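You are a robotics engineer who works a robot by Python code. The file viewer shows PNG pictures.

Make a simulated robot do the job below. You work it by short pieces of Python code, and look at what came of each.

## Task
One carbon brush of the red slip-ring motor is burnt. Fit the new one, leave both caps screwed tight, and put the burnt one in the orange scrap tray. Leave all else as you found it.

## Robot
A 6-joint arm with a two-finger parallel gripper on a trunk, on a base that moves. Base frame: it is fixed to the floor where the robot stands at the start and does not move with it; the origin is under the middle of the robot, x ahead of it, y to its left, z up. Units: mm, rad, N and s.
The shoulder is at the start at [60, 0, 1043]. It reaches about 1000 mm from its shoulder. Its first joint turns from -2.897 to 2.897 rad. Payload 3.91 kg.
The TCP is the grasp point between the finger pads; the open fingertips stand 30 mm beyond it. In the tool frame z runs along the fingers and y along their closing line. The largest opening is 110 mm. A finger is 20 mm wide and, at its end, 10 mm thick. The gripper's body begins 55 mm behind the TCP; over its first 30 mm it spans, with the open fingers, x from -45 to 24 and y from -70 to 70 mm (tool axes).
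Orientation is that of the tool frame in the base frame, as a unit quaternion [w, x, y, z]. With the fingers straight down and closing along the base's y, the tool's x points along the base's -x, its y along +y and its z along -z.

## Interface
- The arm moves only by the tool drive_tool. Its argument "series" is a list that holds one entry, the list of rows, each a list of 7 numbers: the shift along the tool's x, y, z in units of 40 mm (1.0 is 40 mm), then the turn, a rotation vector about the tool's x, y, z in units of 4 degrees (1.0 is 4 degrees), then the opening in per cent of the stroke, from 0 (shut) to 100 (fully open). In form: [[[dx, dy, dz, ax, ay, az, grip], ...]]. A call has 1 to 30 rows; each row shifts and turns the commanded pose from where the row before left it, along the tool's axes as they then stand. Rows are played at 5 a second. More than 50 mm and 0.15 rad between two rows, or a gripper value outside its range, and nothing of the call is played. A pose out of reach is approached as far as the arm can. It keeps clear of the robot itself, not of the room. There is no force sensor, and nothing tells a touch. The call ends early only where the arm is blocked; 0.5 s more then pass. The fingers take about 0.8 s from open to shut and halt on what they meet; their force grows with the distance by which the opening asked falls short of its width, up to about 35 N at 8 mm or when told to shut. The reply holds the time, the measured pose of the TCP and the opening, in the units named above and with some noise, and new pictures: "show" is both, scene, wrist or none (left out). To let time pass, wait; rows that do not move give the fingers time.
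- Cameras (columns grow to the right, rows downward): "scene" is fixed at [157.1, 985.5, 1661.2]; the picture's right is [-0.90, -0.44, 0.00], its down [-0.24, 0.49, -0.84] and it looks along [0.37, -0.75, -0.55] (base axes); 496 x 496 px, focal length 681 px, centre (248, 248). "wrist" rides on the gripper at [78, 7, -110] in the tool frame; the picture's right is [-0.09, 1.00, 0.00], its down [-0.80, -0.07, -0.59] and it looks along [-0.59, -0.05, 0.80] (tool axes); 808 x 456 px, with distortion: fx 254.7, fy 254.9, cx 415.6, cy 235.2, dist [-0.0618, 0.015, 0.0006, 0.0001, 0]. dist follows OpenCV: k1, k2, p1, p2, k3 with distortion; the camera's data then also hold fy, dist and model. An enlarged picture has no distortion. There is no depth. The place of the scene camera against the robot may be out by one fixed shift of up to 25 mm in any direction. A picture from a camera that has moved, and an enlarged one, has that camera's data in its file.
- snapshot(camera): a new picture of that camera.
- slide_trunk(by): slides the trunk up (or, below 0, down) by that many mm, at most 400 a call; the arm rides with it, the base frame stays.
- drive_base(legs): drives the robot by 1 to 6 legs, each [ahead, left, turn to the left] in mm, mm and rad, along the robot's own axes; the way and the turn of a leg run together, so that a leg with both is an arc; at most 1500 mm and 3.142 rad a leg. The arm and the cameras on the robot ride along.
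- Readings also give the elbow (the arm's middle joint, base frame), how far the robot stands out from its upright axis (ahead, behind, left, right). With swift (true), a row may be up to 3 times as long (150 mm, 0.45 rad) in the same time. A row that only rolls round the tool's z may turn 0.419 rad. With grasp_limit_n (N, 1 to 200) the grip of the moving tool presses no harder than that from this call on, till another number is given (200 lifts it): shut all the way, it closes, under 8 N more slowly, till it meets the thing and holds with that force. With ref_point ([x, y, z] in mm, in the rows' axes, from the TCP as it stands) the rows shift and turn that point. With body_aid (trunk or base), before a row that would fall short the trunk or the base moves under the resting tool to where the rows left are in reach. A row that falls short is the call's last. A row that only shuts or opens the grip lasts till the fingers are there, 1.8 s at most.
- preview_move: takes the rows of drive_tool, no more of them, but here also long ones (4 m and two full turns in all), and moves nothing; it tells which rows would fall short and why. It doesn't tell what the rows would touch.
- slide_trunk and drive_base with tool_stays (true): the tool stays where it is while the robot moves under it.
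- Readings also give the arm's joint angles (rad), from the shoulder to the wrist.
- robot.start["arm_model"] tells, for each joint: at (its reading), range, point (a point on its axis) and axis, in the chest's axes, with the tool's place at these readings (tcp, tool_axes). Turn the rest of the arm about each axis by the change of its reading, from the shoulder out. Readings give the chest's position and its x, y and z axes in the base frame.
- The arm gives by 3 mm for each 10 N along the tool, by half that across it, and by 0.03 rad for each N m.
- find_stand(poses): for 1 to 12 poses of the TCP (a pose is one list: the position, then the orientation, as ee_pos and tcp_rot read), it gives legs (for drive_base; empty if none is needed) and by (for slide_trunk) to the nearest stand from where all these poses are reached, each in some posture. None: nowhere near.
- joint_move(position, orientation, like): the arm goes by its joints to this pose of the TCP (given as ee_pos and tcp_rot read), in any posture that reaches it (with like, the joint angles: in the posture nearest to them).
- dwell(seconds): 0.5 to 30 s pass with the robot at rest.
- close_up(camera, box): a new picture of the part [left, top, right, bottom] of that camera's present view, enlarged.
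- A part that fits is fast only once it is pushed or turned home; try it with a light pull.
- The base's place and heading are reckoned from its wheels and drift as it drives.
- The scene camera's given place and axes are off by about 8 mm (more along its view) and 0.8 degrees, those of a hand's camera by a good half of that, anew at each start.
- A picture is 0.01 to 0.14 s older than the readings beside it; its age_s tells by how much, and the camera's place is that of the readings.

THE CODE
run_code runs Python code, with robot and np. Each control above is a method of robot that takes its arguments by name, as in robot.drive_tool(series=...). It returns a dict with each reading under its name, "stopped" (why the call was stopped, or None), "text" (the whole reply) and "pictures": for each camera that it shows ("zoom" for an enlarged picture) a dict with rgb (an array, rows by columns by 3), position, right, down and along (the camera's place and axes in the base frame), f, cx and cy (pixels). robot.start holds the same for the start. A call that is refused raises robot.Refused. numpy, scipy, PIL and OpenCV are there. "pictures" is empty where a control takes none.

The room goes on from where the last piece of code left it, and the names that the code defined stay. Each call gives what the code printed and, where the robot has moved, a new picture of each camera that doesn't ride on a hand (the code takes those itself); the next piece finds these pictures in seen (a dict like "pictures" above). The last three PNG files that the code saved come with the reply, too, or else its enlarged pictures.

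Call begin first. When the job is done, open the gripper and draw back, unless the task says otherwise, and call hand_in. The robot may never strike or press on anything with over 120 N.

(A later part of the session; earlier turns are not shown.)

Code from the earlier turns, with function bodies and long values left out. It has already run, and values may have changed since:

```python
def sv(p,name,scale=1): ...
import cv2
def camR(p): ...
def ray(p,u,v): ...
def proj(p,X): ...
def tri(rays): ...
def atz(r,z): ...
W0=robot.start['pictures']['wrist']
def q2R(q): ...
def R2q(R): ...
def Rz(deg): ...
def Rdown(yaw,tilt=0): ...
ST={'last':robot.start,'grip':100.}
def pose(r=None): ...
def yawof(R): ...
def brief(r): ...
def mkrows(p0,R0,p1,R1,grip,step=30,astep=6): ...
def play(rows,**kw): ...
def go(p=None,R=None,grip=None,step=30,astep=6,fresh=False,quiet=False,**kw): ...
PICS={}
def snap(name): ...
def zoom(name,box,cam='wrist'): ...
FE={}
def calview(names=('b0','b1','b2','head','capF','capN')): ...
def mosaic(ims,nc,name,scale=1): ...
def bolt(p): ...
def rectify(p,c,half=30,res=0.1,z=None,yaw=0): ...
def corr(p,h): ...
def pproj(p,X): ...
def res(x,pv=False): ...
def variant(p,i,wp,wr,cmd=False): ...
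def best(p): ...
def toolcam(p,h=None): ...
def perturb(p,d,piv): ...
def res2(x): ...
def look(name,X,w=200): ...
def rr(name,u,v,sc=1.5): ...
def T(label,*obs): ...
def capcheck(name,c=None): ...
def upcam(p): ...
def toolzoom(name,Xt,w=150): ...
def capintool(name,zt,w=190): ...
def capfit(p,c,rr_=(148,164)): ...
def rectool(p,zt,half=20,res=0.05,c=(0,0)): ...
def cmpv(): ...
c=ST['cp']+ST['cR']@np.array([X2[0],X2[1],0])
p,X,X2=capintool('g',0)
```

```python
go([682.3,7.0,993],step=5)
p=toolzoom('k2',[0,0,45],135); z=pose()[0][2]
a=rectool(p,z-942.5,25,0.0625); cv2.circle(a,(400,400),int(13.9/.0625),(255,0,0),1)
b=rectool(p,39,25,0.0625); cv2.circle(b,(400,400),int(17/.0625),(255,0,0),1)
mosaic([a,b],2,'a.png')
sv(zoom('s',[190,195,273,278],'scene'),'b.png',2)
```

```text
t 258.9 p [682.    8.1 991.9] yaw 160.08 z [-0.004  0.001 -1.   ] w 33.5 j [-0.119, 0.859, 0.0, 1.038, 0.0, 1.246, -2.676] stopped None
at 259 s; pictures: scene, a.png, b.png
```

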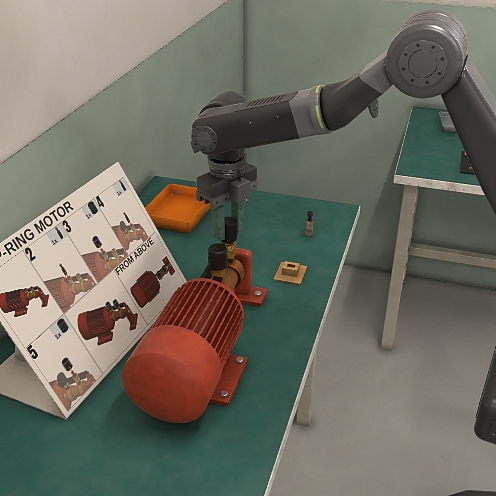

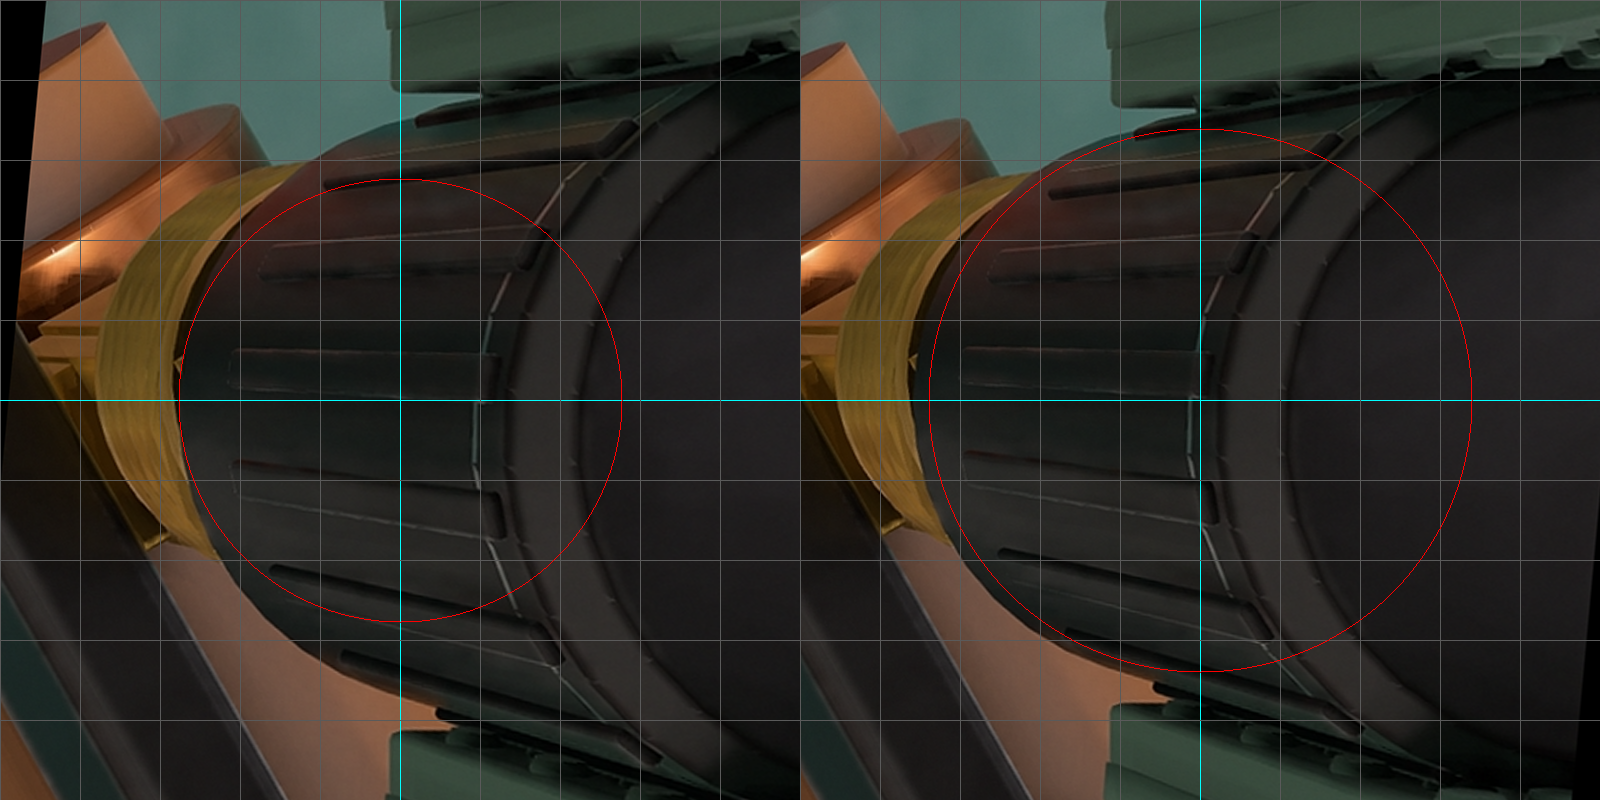

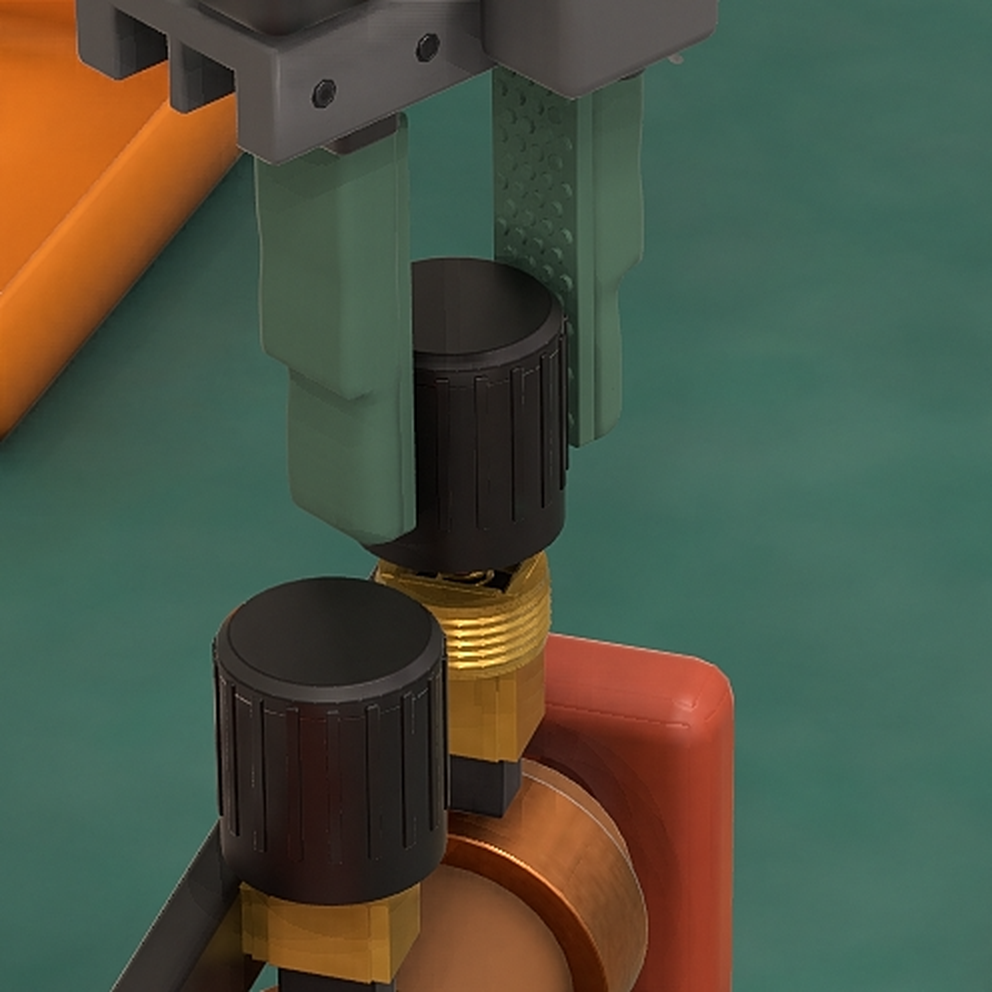

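```python
c=ST['cp']+ST['cR']@np.array([0,0.9,0]); print(c)
for z in (986,982,980,978,976.5,975,973.5):
    r=go([c[0],c[1],z],step=3)
    if r['ee_pos'][2]-z>1.6: print('held'); break
p,X,X2=capintool('g',0); sv(p,'a.png')
sv(zoom('s',[190,205,273,288],'scene'),'b.png',1.5)
```

```text
[681.992   6.154 993.   ]
t 259.8 p [681.9   8.4 983.9] yaw 160.08 z [-0.004  0.001 -1.   ] w 33.5 j [-0.117, 0.867, 0.0, 1.047, 0.0, 1.23, -2.677] stopped None
t 260.8 p [682.6   8.2 981.4] yaw 160.08 z [-0.004  0.001 -1.   ] w 33.5 j [-0.117, 0.869, 0.0, 1.051, 0.0, 1.223, -2.677] stopped None
t 261.3 p [681.7   7.9 980.4] yaw 160.08 z [-0.006  0.001 -1.   ] w 33.5 j [-0.117, 0.873, 0.0, 1.052, 0.0, 1.22, -2.677] stopped None
t 261.8 p [682.7   6.9 978.1] yaw 159.96 z [-0.003 -0.004 -1.   ] w 33.5 j [-0.119, 0.873, 0.0, 1.056, -0.003, 1.215, -2.674] stopped None
t 262.1 p [681.3   7.1 976.2] yaw 160.19 z [-0.002 -0.002 -1.   ] w 33.5 j [-0.117, 0.874, 0.0, 1.056, -0.002, 1.213, -2.677] stopped None
t 262.5 p [681.2   7.1 976.2] yaw 160.19 z [-0.003 -0.004 -1.   ] w 33.5 j [-0.117, 0.874, 0.0, 1.056, -0.002, 1.211, -2.677] stopped None
t 263.0 p [681.2   7.1 976.2] yaw 160.19 z [-0.    -0.002 -1.   ] w 33.5 j [-0.117, 0.876, 0.0, 1.056, -0.002, 1.211, -2.677] stopped None
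held
cap in tool (z assumed) [ 0.86  -0.081  0.   ] r 15.29 s 5.33 (by radius) [-0.142 -0.149  1.434]
at 263 s; pictures: scene, a.png, b.png
```

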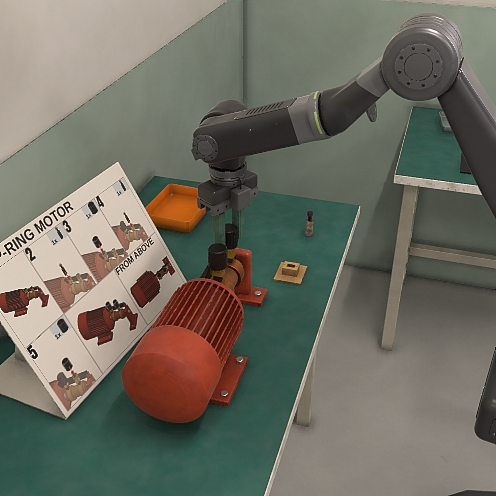

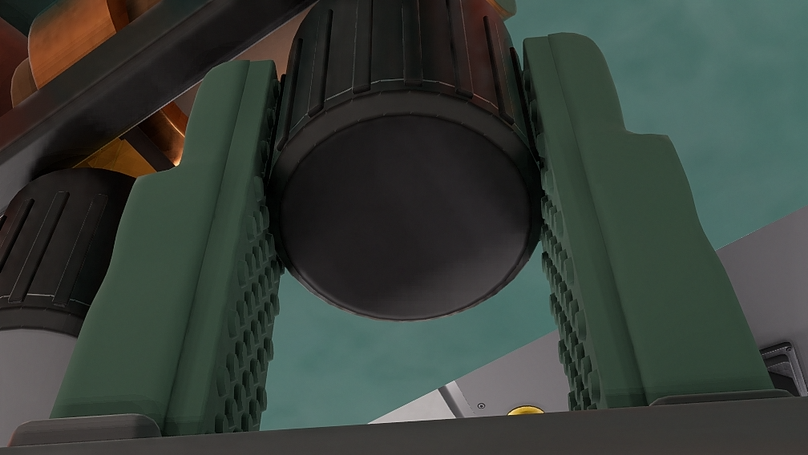

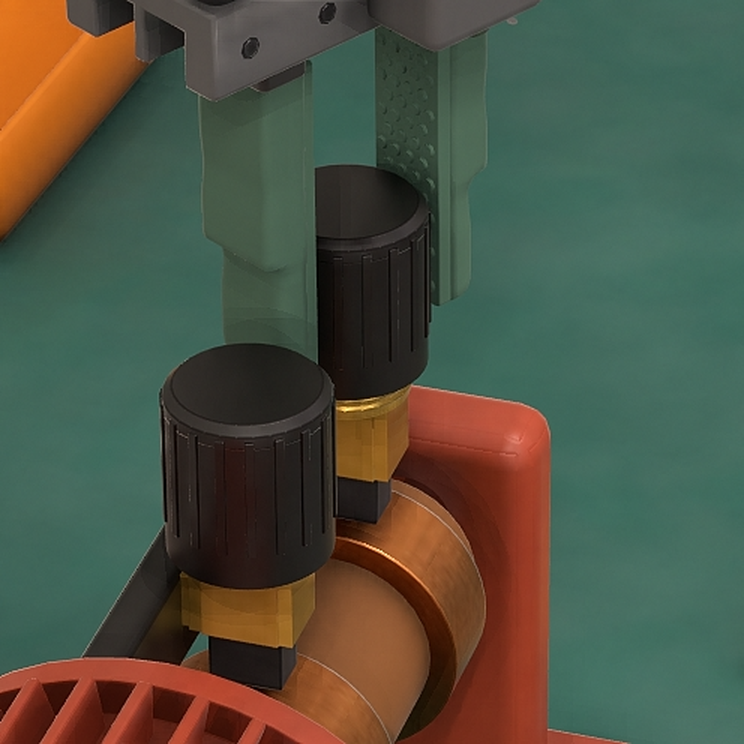

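```python
for yaw in range(130,-141,-30):
    r=go(ST['cp']+[0,0,-0.17],Rdown(yaw),astep=5)
    if r['stopped']: break
p,X,X2=capintool('g',0); sv(p,'a.png')
sv(zoom('s',[190,205,273,288],'scene'),'b.png',1.5)
```

```text
t 264.6 p [681.3   7.3 976. ] yaw 130.35 z [-0.001 -0.002 -1.   ] w 33.5 j [-0.117, 0.876, 0.0, 1.056, 0.0, 1.211, -2.159] stopped None
t 266.1 p [681.3   7.3 975.9] yaw 100.23 z [ 0. -0. -1.] w 33.5 j [-0.117, 0.876, 0.0, 1.056, 0.0, 1.208, -1.632] stopped None
t 267.6 p [681.4   7.3 975.7] yaw 70.46 z [ 0.002  0.001 -1.   ] w 33.5 j [-0.117, 0.874, 0.0, 1.059, 0.002, 1.204, -1.114] stopped None
t 269.1 p [683.1   6.8 975.5] yaw 40.35 z [ 0.  0. -1.] w 33.5 j [-0.117, 0.876, 0.0, 1.056, 0.0, 1.208, -0.586] stopped None
t 270.5 p [683.1   6.7 975.4] yaw 10.67 z [ 0.002  0.    -1.   ] w 33.5 j [-0.117, 0.874, 0.0, 1.059, 0.0, 1.203, -0.068] stopped None
t 272.1 p [683.1   6.5 975.2] yaw -19.58 z [ 0.002 -0.    -1.   ] w 33.3 j [-0.117, 0.874, 0.0, 1.059, -0.002, 1.204, 0.461] stopped None
t 273.7 p [683.    6.5 975. ] yaw -49.90 z [ 0.003 -0.003 -1.   ] w 33.3 j [-0.117, 0.876, 0.0, 1.059, -0.003, 1.204, 0.988] stopped None
t 275.2 p [682.3   7.3 974.9] yaw -79.77 z [ 0.002 -0.001 -1.   ] w 33.3 j [-0.119, 0.876, 0.0, 1.059, -0.003, 1.204, 1.51] stopped None
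t 276.7 p [682.2   7.3 974.7] yaw -109.95 z [-0.002 -0.001 -1.   ] w 33.3 j [-0.117, 0.876, 0.0, 1.059, -0.003, 1.206, 2.037] stopped None
t 278.3 p [682.1   7.4 974.5] yaw -139.61 z [-0.003 -0.003 -1.   ] w 33.3 j [-0.117, 0.878, 0.0, 1.058, -0.003, 1.206, 2.555] stopped None
cap in tool (z assumed) [ 0.835 -0.049  0.   ] r 15.27 s 5.51 (by radius) [-0.291 -0.124  1.612]
at 278 s; pictures: scene, a.png, b.png
```

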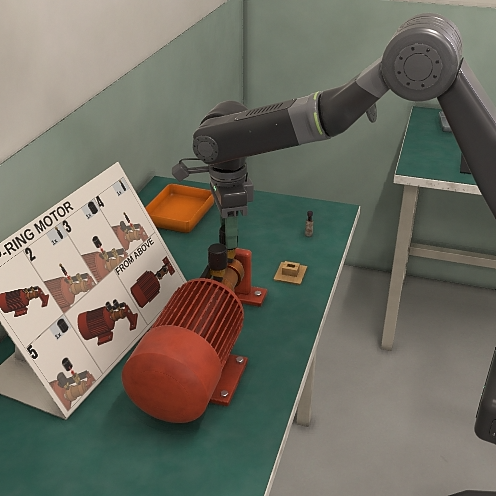

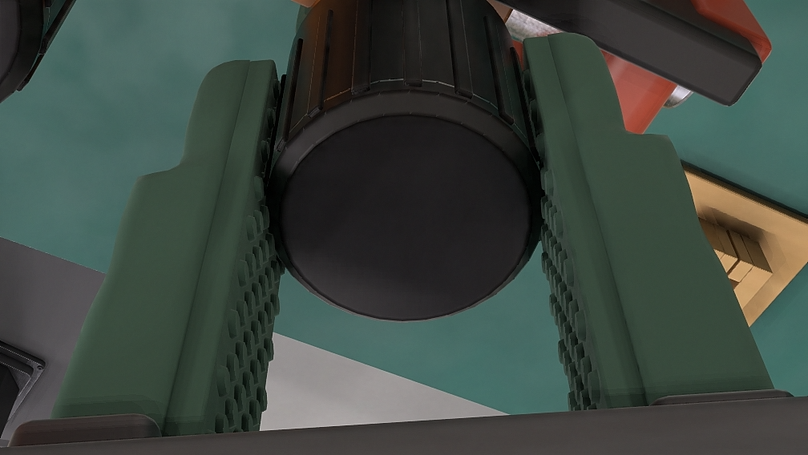

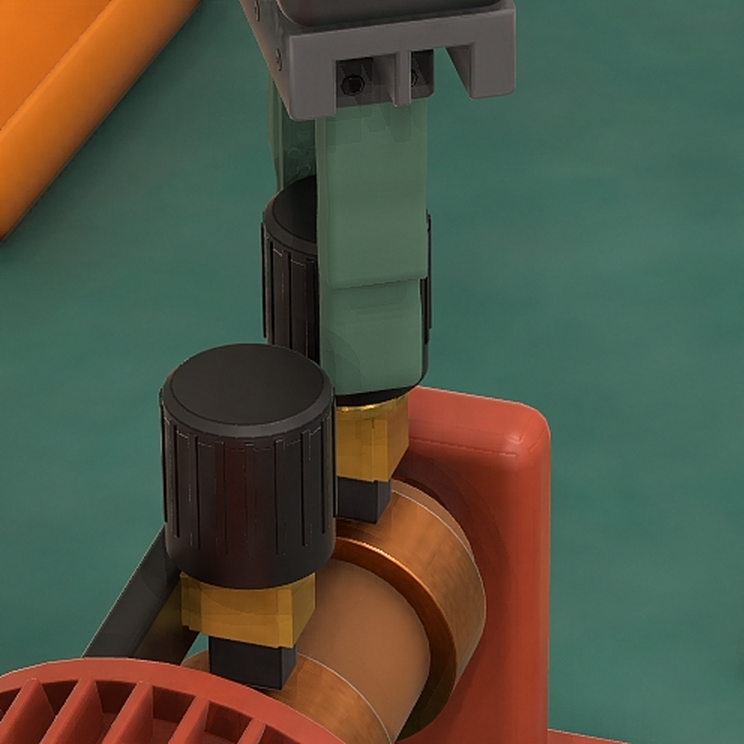

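```python
def rewind(ztop,to=160,xy=(682.2,6.6)):
    go(ST['cp']+[0,0,1.0],quiet=True); go(grip=45,quiet=True)
    go([xy[0],xy[1],ST['cp'][2]],Rdown(10),astep=8,quiet=True); r=go(R=Rdown(to),astep=8,quiet=True)
    p,X,X2=capintool('g',r['ee_pos'][2]-ztop)
    go(ST['cp']+ST['cR']@np.array([X2[0]*.7,X2[1]*.7,0])+[0,0,ztop+0.8-r['ee_pos'][2]],quiet=True)
    go(grip=0); return capintool('g',0)[0]
ims=[];sc=[]
for ztop in (973.7,972.0):
    ims.append(rewind(ztop)['rgb'])
    for yaw in (100,40,-20,-80,-140):
        r=go(ST['cp']+[0,0,-0.4],Rdown(yaw),astep=5)
        if r['stopped']: break
    ims.append(capintool('g',0)[0]['rgb'])
    sc.append(zoom('s',[190,205,273,288],'scene')['rgb'])
mosaic(ims,2,'a.png'); mosaic(sc,2,'b.png',1.5)
```

```text
cap in tool (z assumed) [ 0.101 -0.581 -0.1  ] r 15.56 s 5.66 (by radius) [ 0.395 -0.559 -0.516]
t 290.0 p [681.9   8.3 974.4] yaw 160.08 z [-0.001 -0.004 -1.   ] w 33.8 j [-0.117, 0.878, 0.0, 1.061, -0.002, 1.203, -2.676] stopped None
cap in tool (z assumed) [ 0.01  -0.097  0.   ] r 15.49 s 5.48 (by radius) [-0.047 -0.101  0.08 ]
t 292.9 p [682.1   8.4 974.1] yaw 100.14 z [-0.004 -0.002 -1.   ] w 33.8 j [-0.117, 0.878, 0.0, 1.059, 0.0, 1.204, -1.632] stopped None
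t 295.7 p [682.6   7.  972.7] yaw 40.24 z [-0.003  0.001 -1.   ] w 33.8 j [-0.115, 0.876, 0.0, 1.063, 0.002, 1.201, -0.585] stopped None
t 298.5 p [682.6   6.7 972.4] yaw -19.92 z [-0.002  0.002 -1.   ] w 33.8 j [-0.115, 0.876, 0.0, 1.065, 0.002, 1.199, 0.463] stopped None
t 301.2 p [682.3   8.7 973.4] yaw -80.18 z [ 0.003  0.    -1.   ] w 33.8 j [-0.117, 0.876, 0.0, 1.065, 0.0, 1.197, 1.513] stopped None
t 303.9 p [682.1   8.8 973. ] yaw -140.12 z [-0.001 -0.003 -1.   ] w 33.8 j [-0.117, 0.878, 0.0, 1.065, -0.002, 1.199, 2.562] stopped None
cap in tool (z assumed) [-0.012 -0.083  0.   ] r 15.46 s 5.72 (by radius) [-0.209 -0.096  0.279]
cap in tool (z assumed) [-0.654 -0.052  4.7  ] r 15.72 s 5.48 (by radius) [0.394 0.017 3.164]
t 315.3 p [681.5   7.5 971.7] yaw 159.83 z [-0.005 -0.005 -1.   ] w 33.4 j [-0.117, 0.88, 0.0, 1.061, -0.003, 1.204, -2.669] stopped None
cap in tool (z assumed) [ 0.394 -0.082  0.   ] r 15.49 s 5.30 (by radius) [ 0.368 -0.084  0.036]
t 318.1 p [680.9   8.8 972.6] yaw 99.82 z [-0.007  0.001 -1.   ] w 33.4 j [-0.117, 0.883, 0.0, 1.058, 0.002, 1.208, -1.628] stopped None
t 320.8 p [682.4   8.3 970.9] yaw 40.13 z [-0.004  0.001 -1.   ] w 33.4 j [-0.115, 0.883, 0.0, 1.056, 0.003, 1.206, -0.585] stopped None
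t 323.5 p [683.3   7.4 971. ] yaw -20.15 z [-0.003  0.005 -1.   ] w 33.4 j [-0.115, 0.88, 0.0, 1.061, 0.003, 1.199, 0.466] stopped None
t 326.2 p [682.8   7.  970.7] yaw -80.18 z [-0.     0.003 -1.   ] w 33.4 j [-0.115, 0.88, 0.0, 1.065, 0.003, 1.196, 1.513] stopped None
t 328.9 p [680.8   6.2 971.4] yaw -140.27 z [-0.001  0.002 -1.   ] w 33.4 j [-0.117, 0.88, 0.0, 1.068, 0.0, 1.19, 2.564] stopped None
cap in tool (z assumed) [ 0.406 -0.078  0.   ] r 15.51 s 5.67 (by radius) [ 0.431 -0.076 -0.036]
at 329 s; pictures: scene, a.png, b.png
```

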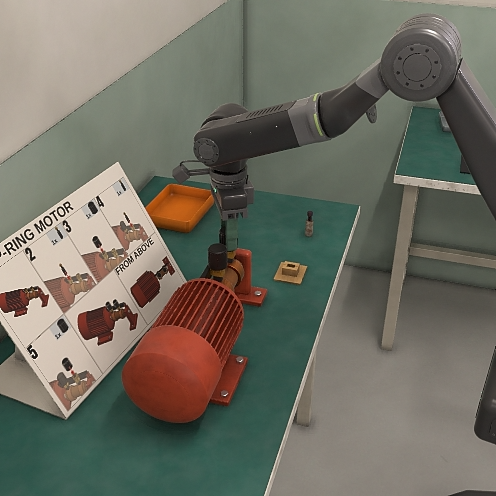

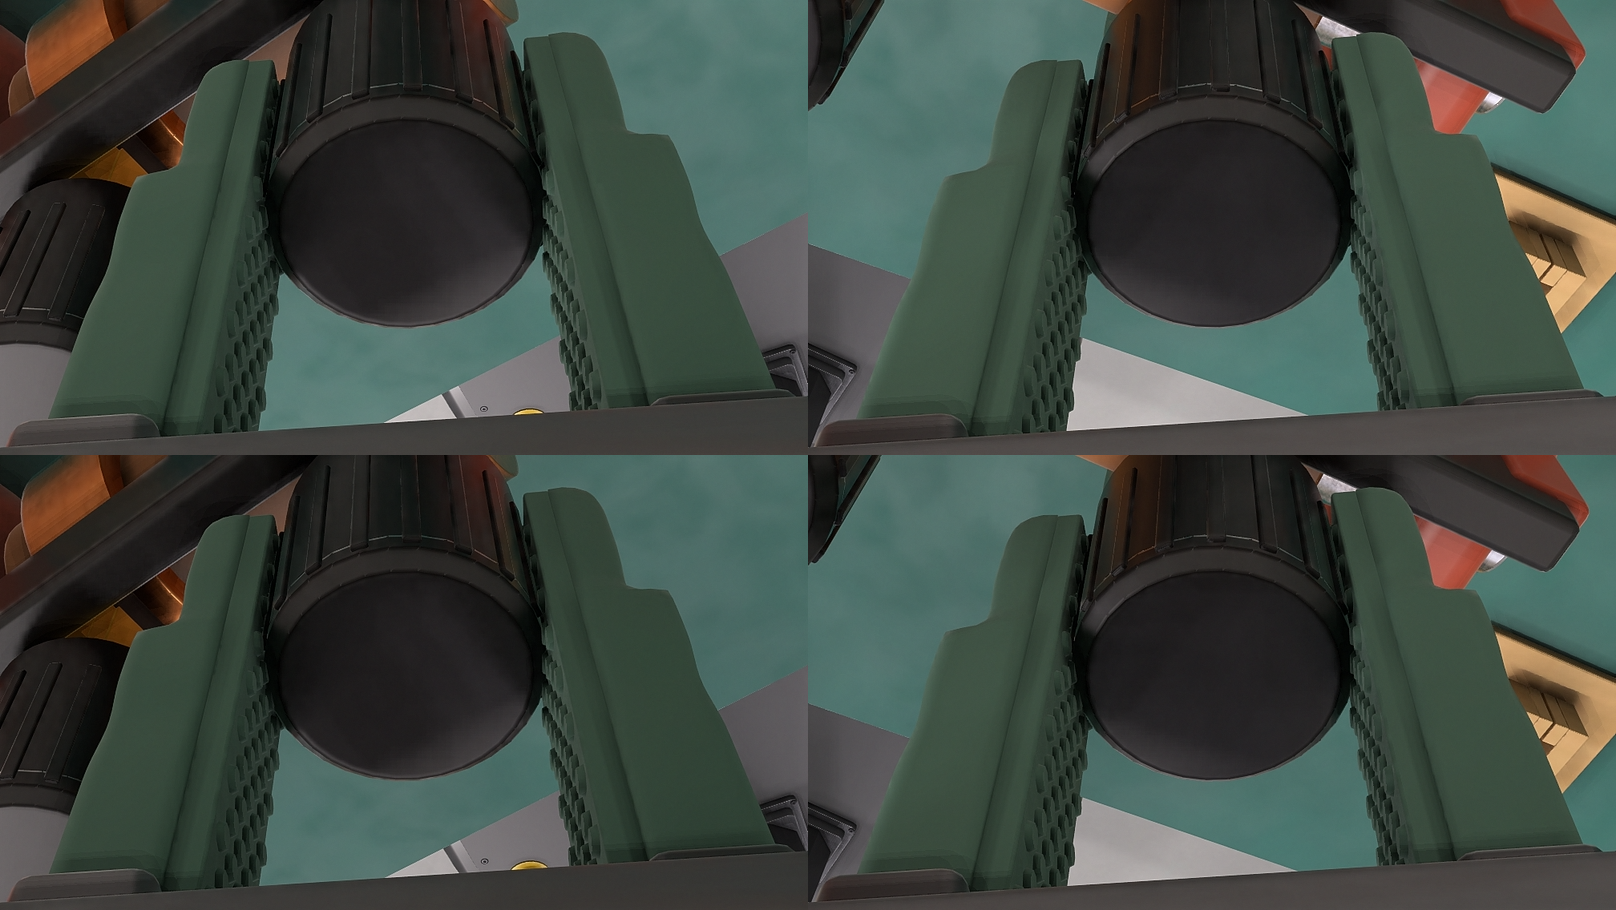

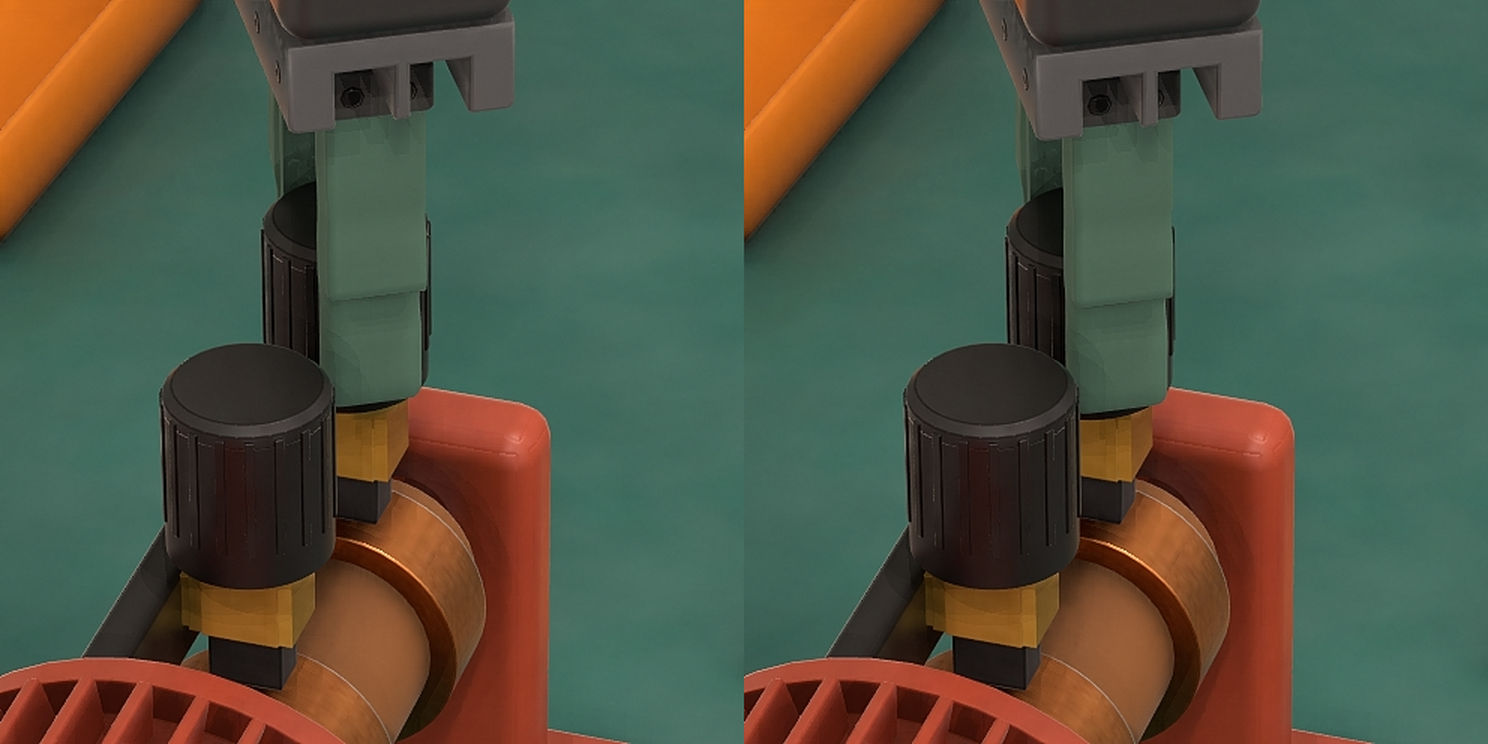

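```python
def strip(p,c=(0.3,-0.1),z0=0):
    q=toolcam(p); a=np.radians(np.linspace(-60,60,721)); zz=np.linspace(z0+1.5,z0+10,50)
    A,Z=np.meshgrid(a,zz); P=np.stack([c[0]+17.4*np.cos(A),c[1]+17.4*np.sin(A),Z],-1).reshape(-1,3)
    uv=proj(q,P).reshape(50,721,2).astype(np.float32)
    im=cv2.remap(np.asarray(p['rgb']).astype(np.uint8),uv[...,0],uv[...,1],cv2.INTER_CUBIC)
    im=np.clip(im.astype(float)*3,0,255).astype(np.uint8); im=im.copy(); im[:6,360]=(255,0,0); return im
def lab(im,t): 
    cv2.putText(im,t,(2,14),cv2.FONT_HERSHEY_SIMPLEX,0.5,(0,255,255),1); return im
p=rewind(970.4); S=[lab(strip(p),'160')]
for yaw in (100,40,15,5,-5,-12,-19,-26):
    r=go(ST['cp']+[0,0,-0.15],Rdown(yaw),astep=4 if yaw>10 else 2)
    S.append(lab(strip(toolzoom('g',[0,0,0],190)),'%d'%yaw))
    if r['stopped'] or yawof(pose(r)[1])-yaw>2.5: break
mosaic(S,1,'a.png',1.8)
```

```text
cap in tool (z assumed) [-0.267 -0.086  1.7  ] r 15.46 s 5.54 (by radius) [-0.448 -0.098  1.959]
t 340.2 p [681.4   7.7 971.6] yaw 159.72 z [-0.004 -0.001 -1.   ] w 33.2 j [-0.117, 0.881, 0.0, 1.058, 0.0, 1.206, -2.67] stopped None
cap in tool (z assumed) [ 0.86  -0.035  0.   ] r 15.26 s 5.35 (by radius) [-0.325 -0.115  1.697]
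t 344.0 p [682.9   7.3 971.3] yaw 99.49 z [-0.     0.003 -1.   ] w 33.6 j [-0.115, 0.88, 0.0, 1.063, 0.003, 1.199, -1.621] stopped None
t 347.3 p [682.9   7.3 970.9] yaw 39.88 z [ 0.  0. -1.] w 33.6 j [-0.117, 0.88, 0.0, 1.065, -0.002, 1.194, -0.579] stopped None
t 349.0 p [682.9   7.3 970.8] yaw 14.82 z [ 0.002 -0.002 -1.   ] w 33.6 j [-0.117, 0.878, 0.0, 1.068, -0.002, 1.192, -0.141] stopped None
t 350.3 p [682.9   7.4 970.8] yaw 4.70 z [ 0.002  0.    -1.   ] w 33.6 j [-0.119, 0.878, 0.0, 1.068, -0.003, 1.192, 0.037] stopped None
t 351.5 p [680.6   6.4 970.2] yaw -5.04 z [ 0.002 -0.002 -1.   ] w 33.6 j [-0.117, 0.878, 0.0, 1.066, -0.002, 1.194, 0.208] stopped None
t 352.5 p [680.6   6.4 970.2] yaw -11.82 z [ 0.002 -0.002 -1.   ] w 33.6 j [-0.119, 0.878, 0.0, 1.068, -0.002, 1.192, 0.326] stopped None
t 353.6 p [680.6   6.4 970.2] yaw -18.89 z [ 0.002 -0.    -1.   ] w 33.6 j [-0.119, 0.878, 0.0, 1.068, -0.002, 1.192, 0.449] stopped None
t 354.6 p [680.4   6.5 969.9] yaw -24.82 z [ 0.002 -0.    -1.   ] w 33.6 j [-0.119, 0.878, 0.0, 1.068, -0.002, 1.192, 0.553] stopped None
at 355 s; pictures: scene, a.png
```

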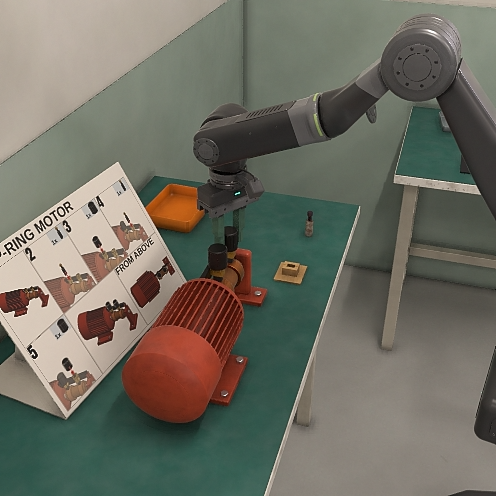

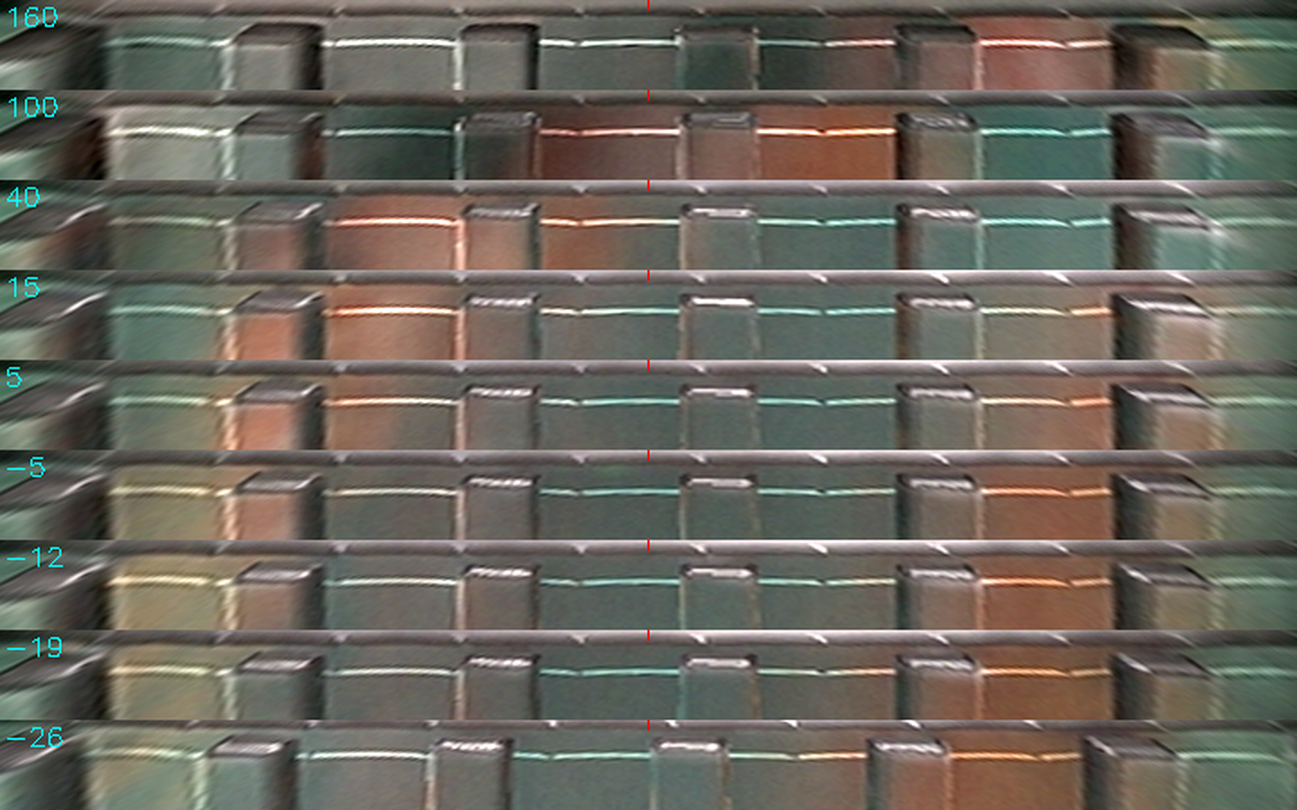

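```python
S=S[-2:]
for yaw in (-32,-38):
    r=go(R=Rdown(yaw),astep=2)
    S.append(lab(strip(toolzoom('g',[0,0,0],190)),'%d'%yaw))
    if r['stopped'] or yawof(pose(r)[1])-yaw>3.5: break
mosaic(S,1,'a.png',1.8)
sv(zoom('s',[195,220,275,300],'scene'),'b.png',2)
```

```text
t 355.4 p [680.3   6.6 969.8] yaw -30.27 z [ 0.001 -0.002 -1.   ] w 33.6 j [-0.117, 0.878, 0.0, 1.068, -0.002, 1.192, 0.649] stopped None
t 356.3 p [681.7   9.  970.4] yaw -37.56 z [ 0.001  0.002 -1.   ] w 33.9 j [-0.119, 0.878, 0.0, 1.068, 0.0, 1.194, 0.771] stopped None
at 356 s; pictures: scene, a.png, b.png
```

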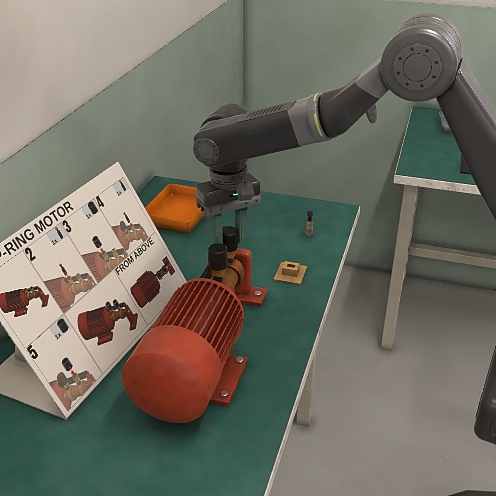

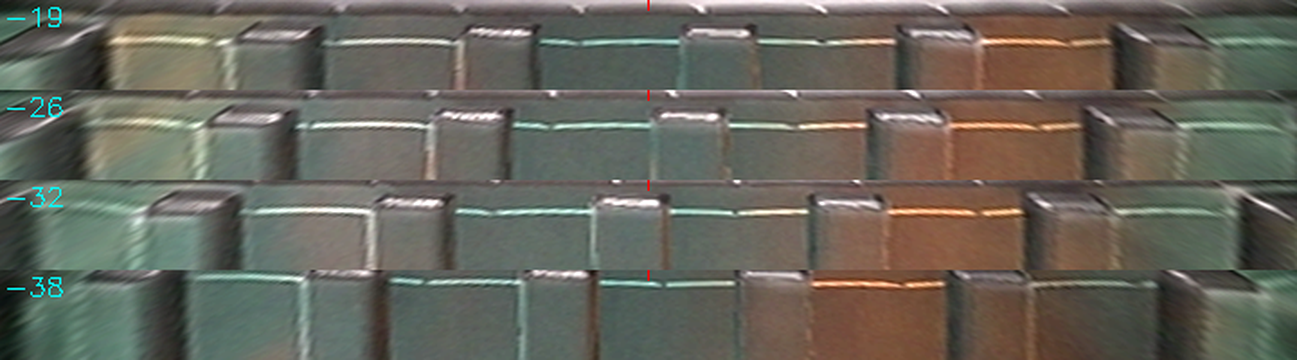

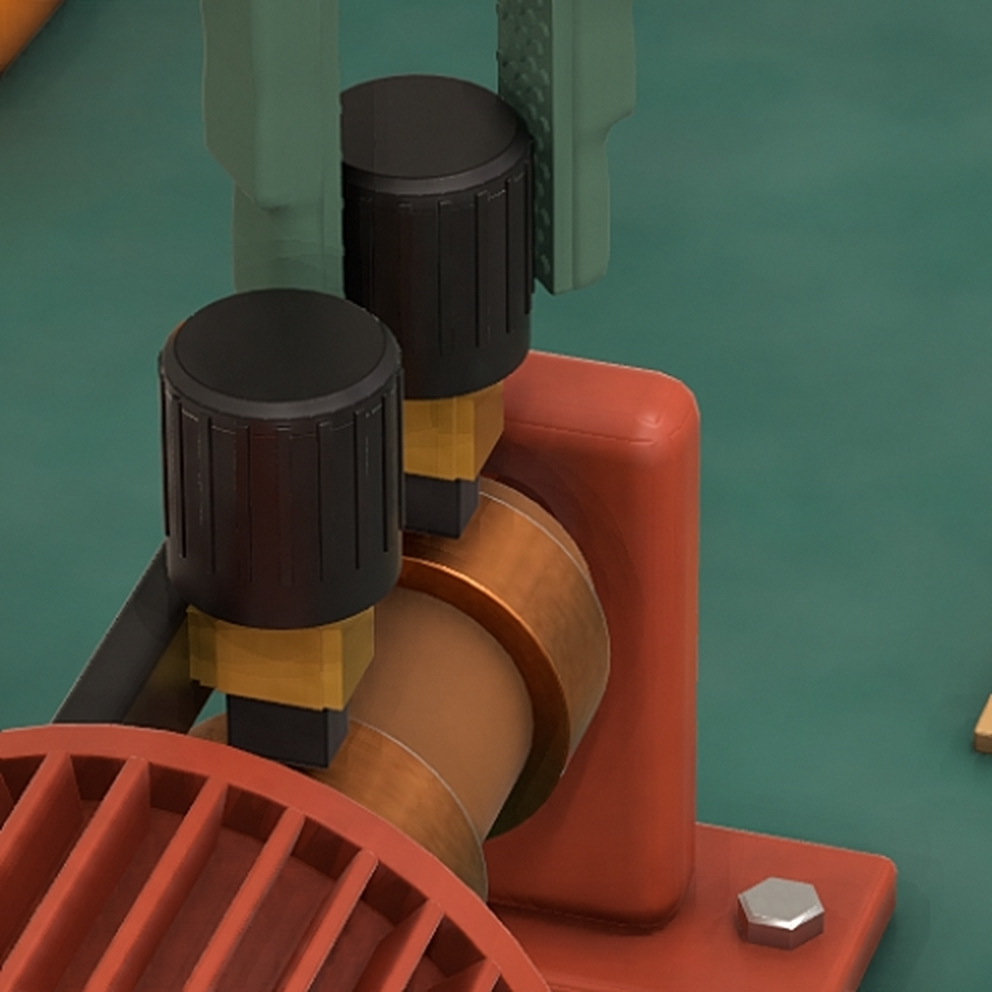

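```python
go(grip=45)
go([682.2,6.8,1025],step=10)
CN=FE['capN']
r=go([CN[0],CN[1]-0.5,1025],Rdown(-72))
p,X,X2=capintool('g',r['ee_pos'][2]-969.6)
c=ST['cp']+ST['cR']@np.array([X2[0]*.7,X2[1]*.7,0])
dz=ST['cp'][2]-r['ee_pos'][2]
r=go([c[0],c[1],971+dz],step=10)
p,X,X2=capintool('g',r['ee_pos'][2]-969.6); sv(p,'b.png')
sv(zoom('s',[180,205,263,288],'scene'),'c.png',1.5)
```

```text
t 357.4 p [682.3   8.6 972.1] yaw -38.65 z [-0.002  0.001 -1.   ] w 50.1 j [-0.117, 0.88, 0.0, 1.061, 0.0, 1.201, 0.791] stopped None
t 359.0 p [ 682.3    7.8 1029.4] yaw -38.54 z [-0.003 -0.001 -1.   ] w 50.1 j [-0.117, 0.82, 0.0, 0.997, 0.0, 1.325, 0.789] stopped None
t 360.7 p [ 671.2   71.5 1030.4] yaw -72.59 z [ 0.    -0.003 -1.   ] w 50.1 j [-0.223, 0.805, 0.0, 1.023, -0.002, 1.316, 1.491] stopped None
cap in tool (z assumed) [-0.564 -0.143 60.8  ] r 15.34 s 5.98 (by radius) [-1.332 -0.194 62.494]
t 362.2 p [672.   69.7 971.4] yaw -72.43 z [-0.001 -0.002 -1.   ] w 50.1 j [-0.22, 0.867, 0.0, 1.084, 0.0, 1.192, 1.485] stopped None
cap in tool (z assumed) [ 1.924 -0.69   1.8  ] r 15.37 s 5.53 (by radius) [ 1.299 -0.739  2.723]
at 362 s; pictures: scene, b.png, c.png
```

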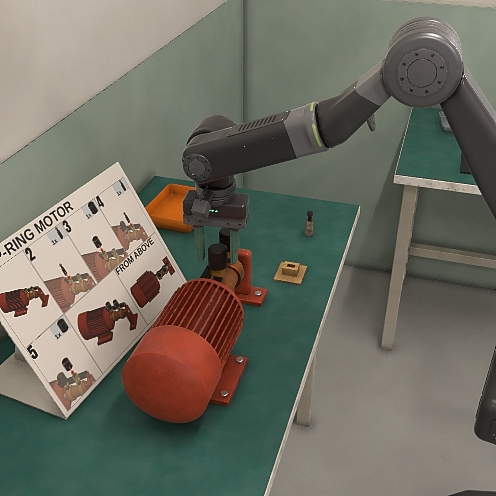

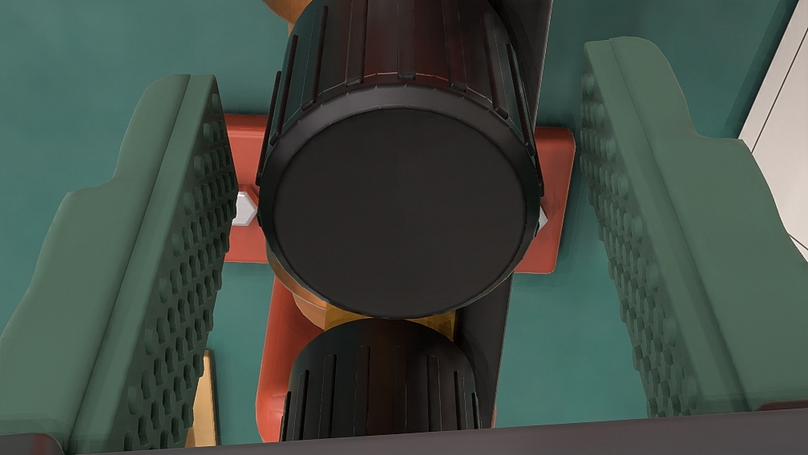

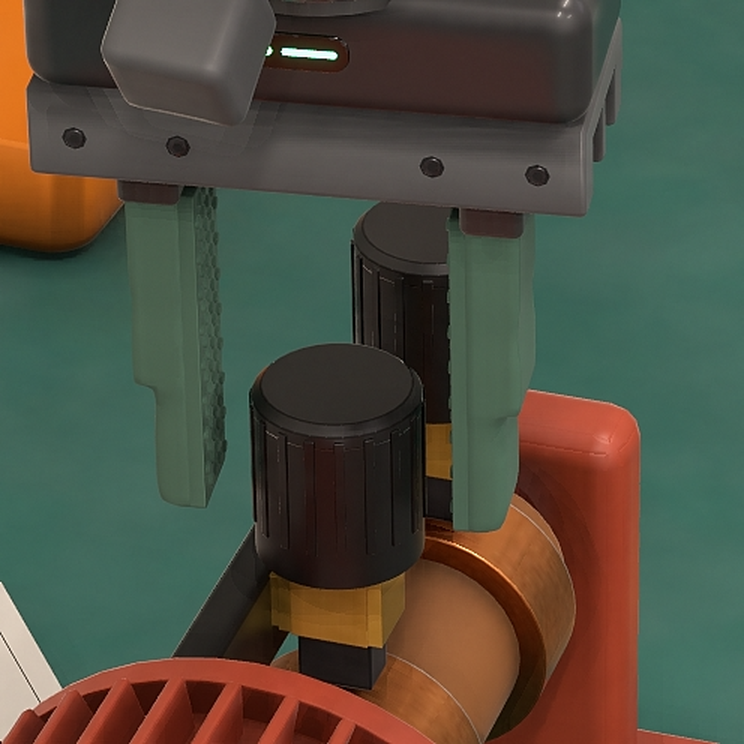

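```python
go(ST['cp']+ST['cR']@np.array([1.2,-0.6,1.5]))
go(grip=0)
S=[lab(strip(capintool('g',1)[0],z0=1),'-72')]
for yaw in (-77,-83):
    r=go(R=Rdown(yaw),astep=2)
    S.append(lab(strip(toolzoom('g',[0,0,0],190),z0=1),'%d'%yaw))
mosaic(S,1,'a.png',1.8)
```

```text
t 362.9 p [671.   70.9 971.6] yaw -72.43 z [-0.001 -0.002 -1.   ] w 50.1 j [-0.222, 0.867, 0.0, 1.091, 0.0, 1.187, 1.487] stopped None
t 363.8 p [669.9  71.2 971.4] yaw -72.34 z [-0.003 -0.    -1.   ] w 33.7 j [-0.222, 0.866, 0.0, 1.089, 0.0, 1.187, 1.485] stopped None
cap in tool (z assumed) [ 0.643 -0.098  1.   ] r 15.39 s 4.77 (by radius) [ 0.109 -0.134  1.769]
t 364.7 p [669.9  71.2 971.3] yaw -75.87 z [-0.002  0.001 -1.   ] w 34.2 j [-0.22, 0.867, 0.0, 1.087, 0.002, 1.187, 1.545] stopped None
t 365.5 p [671.6  73.  970.6] yaw -82.13 z [-0.     0.003 -1.   ] w 34.2 j [-0.222, 0.867, 0.0, 1.091, 0.003, 1.183, 1.655] stopped None
at 365 s; pictures: scene, a.png
```

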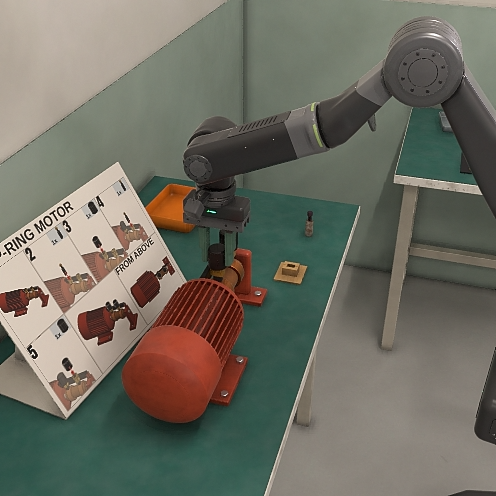

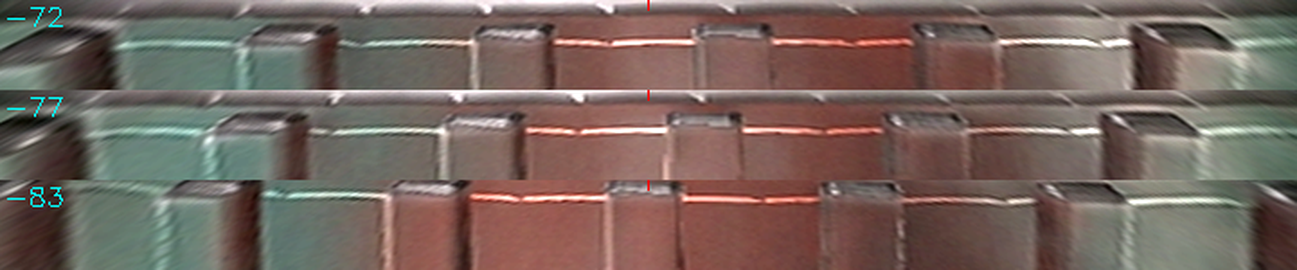

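```python
go(grip=45)
go(ST['cp']+[0,0,90],step=10)
go([600,-60,1080],Rdown(10),astep=8,fresh=True)
for n,uv in dict(other_table_corner=(220,216),).items(): print(n,atz(ray(best(dict(W0,tp=pose(robot.start)[0],tR=pose(robot.start)[1])),*uv),780))
for uv in [(292,130),(393,146),(633,87)]: print('leg foot',atz(ray(W0,*uv),0))
for uv in [(335,222),(600,158),(800,108)]: print('edge',atz(ray(W0,*uv),780))
sv(snap('tmp'),'a.png',1.3)
```

```text
t 366.1 p [669.7  69.8 970.2] yaw -83.19 z [-0.003  0.003 -1.   ] w 49.0 j [-0.22, 0.866, 0.0, 1.094, 0.002, 1.182, 1.67] stopped None
t 368.3 p [ 671.8   71.2 1060.7] yaw -83.35 z [-0.001  0.001 -1.   ] w 49.0 j [-0.222, 0.777, 0.0, 0.983, 0.002, 1.381, 1.674] stopped None
t 371.3 p [ 600.   -59.1 1081.3] yaw 9.87 z [ 0.002  0.    -1.   ] w 49.0 j [-0.012, 0.597, 0.0, 1.229, -0.002, 1.311, -0.161] stopped None
other_table_corner [ 541.059 -770.029  780.   ]
leg foot [ 536.704 -923.19     0.   ]
leg foot [ 658.845 -459.187    0.   ]
leg foot [480.559 620.665   0.   ]
edge [ 577.395 -516.191  780.   ]
edge [479.385  12.025 780.   ]
edge [417.98  323.235 780.   ]
at 371 s; pictures: scene, a.png
```

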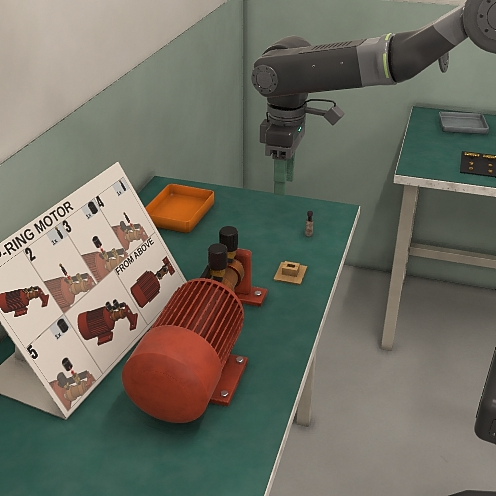

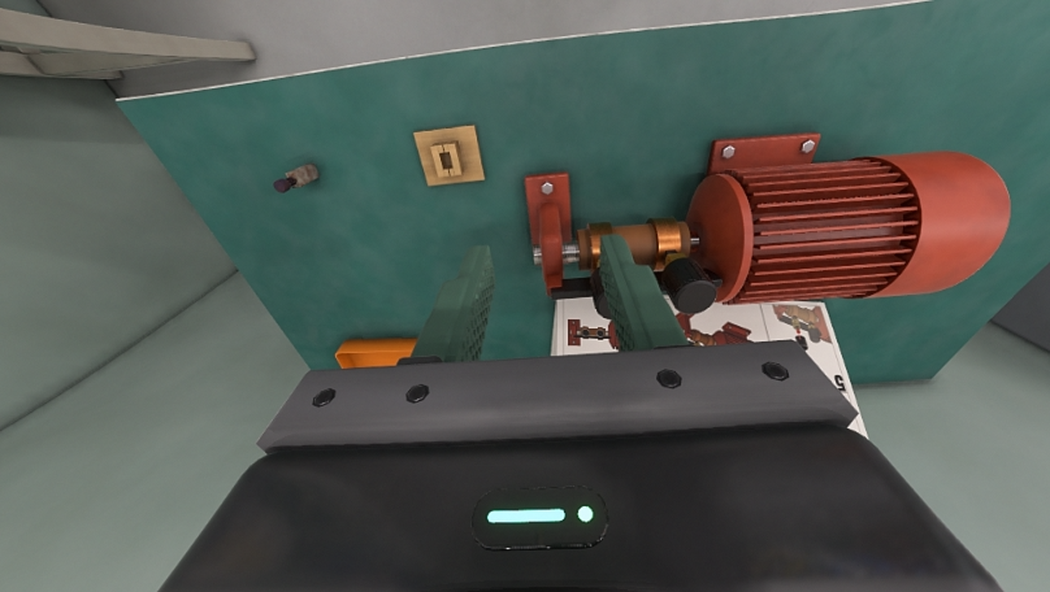

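```python
r=robot.drive_base(legs=[[165,-190,0]]); ST['last']=r; print(r['text'])
go([880,-290,1000],Rdown(10,15),fresh=True)
p=snap('t1'); sv(p,'a.png',1.5)
```

```text
time: 373.4
ee_pos: [760.4, -250.6, 1080.6]
tcp_rot: [0.0, -0.085, 0.996, -0.001]
gripper_width: 49.0
joint angles: [-0.01, 0.599, 0.0, 1.229, -0.002, 1.309, -0.161]
elbow: [420.5, -189.7, 1424.8]
trunk travel left (down, up): [-458.0, 82.0]
robot x, y, heading: [159.3, -193.8, 0.002]
stands out: [647.0, 280.0, 280.0, 280.0]
chest position: [163.6, -190.1, 1043.0]
chest axes: [[1.0, 0.0002, -0.0014], [-0.0002, 1.0, 0.0002], [0.0014, -0.0002, 1.0]]
t 375.5 p [ 880.8 -290.3  999.8] yaw 10.17 z [ 0.257  0.049 -0.965] w 49.0 j [0.072, 0.843, 0.0, 1.052, 0.08, 0.991, -0.283] stopped None
at 376 s; pictures: scene, a.png
```

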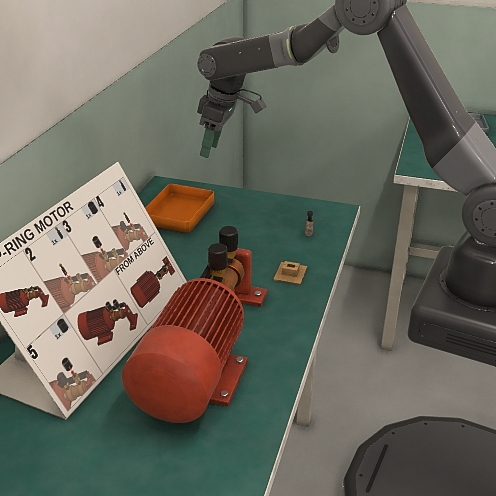

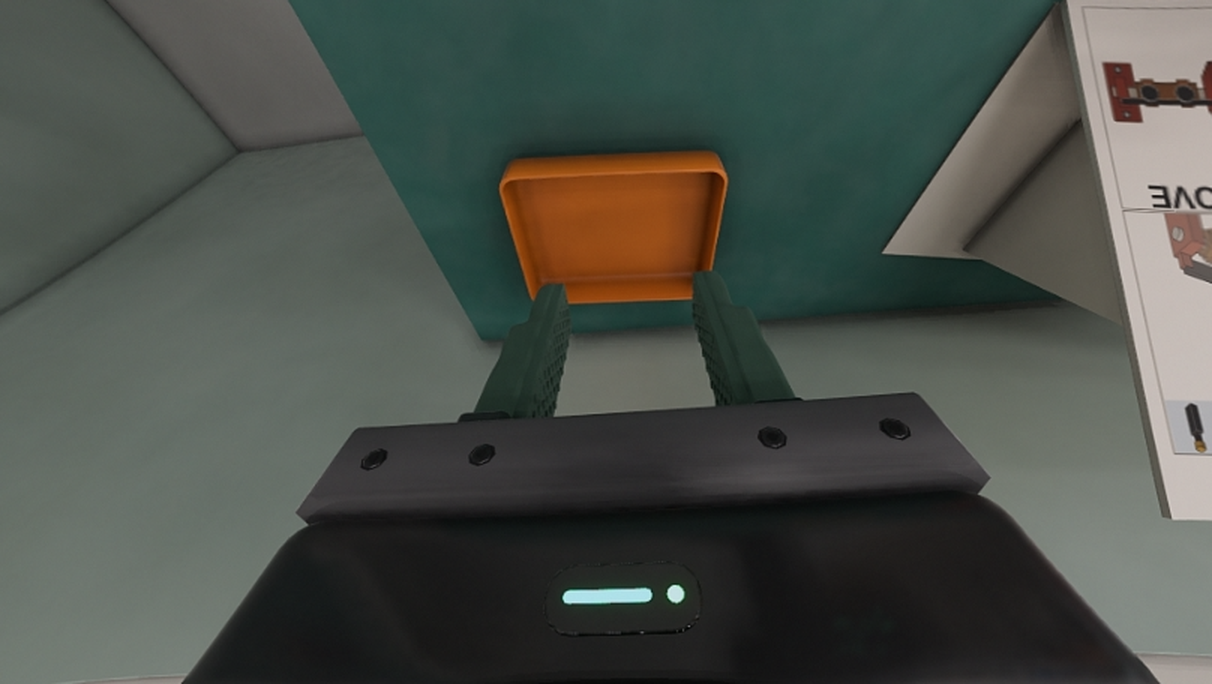

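```python
sv(look('t1z',[985,-295,800],260),'a.png',1.3)
go([935,-295,930],Rdown(10,15))
sv(look('t2z',[985,-295,800],330),'b.png',1.3)
go([760,-315,980],Rdown(10,0),grip=30,quiet=True)
go([646,-335,920],Rdown(10,0))
sv(look('bz1',[646,-335,820],135),'c.png',1.3)
```

```text
t 376.6 p [ 936.3 -294.5  929. ] yaw 10.16 z [ 0.254  0.049 -0.966] w 49.0 j [0.072, 1.042, 0.0, 0.871, 0.08, 0.974, -0.284] stopped None
t 379.9 p [ 646.9 -335.   919.8] yaw 10.21 z [ 0.006 -0.003 -1.   ] w 33.2 j [0.182, 0.654, 0.0, 1.696, -0.002, 0.785, -0.358] stopped None
at 380 s; pictures: scene, a.png, b.png, c.png
```

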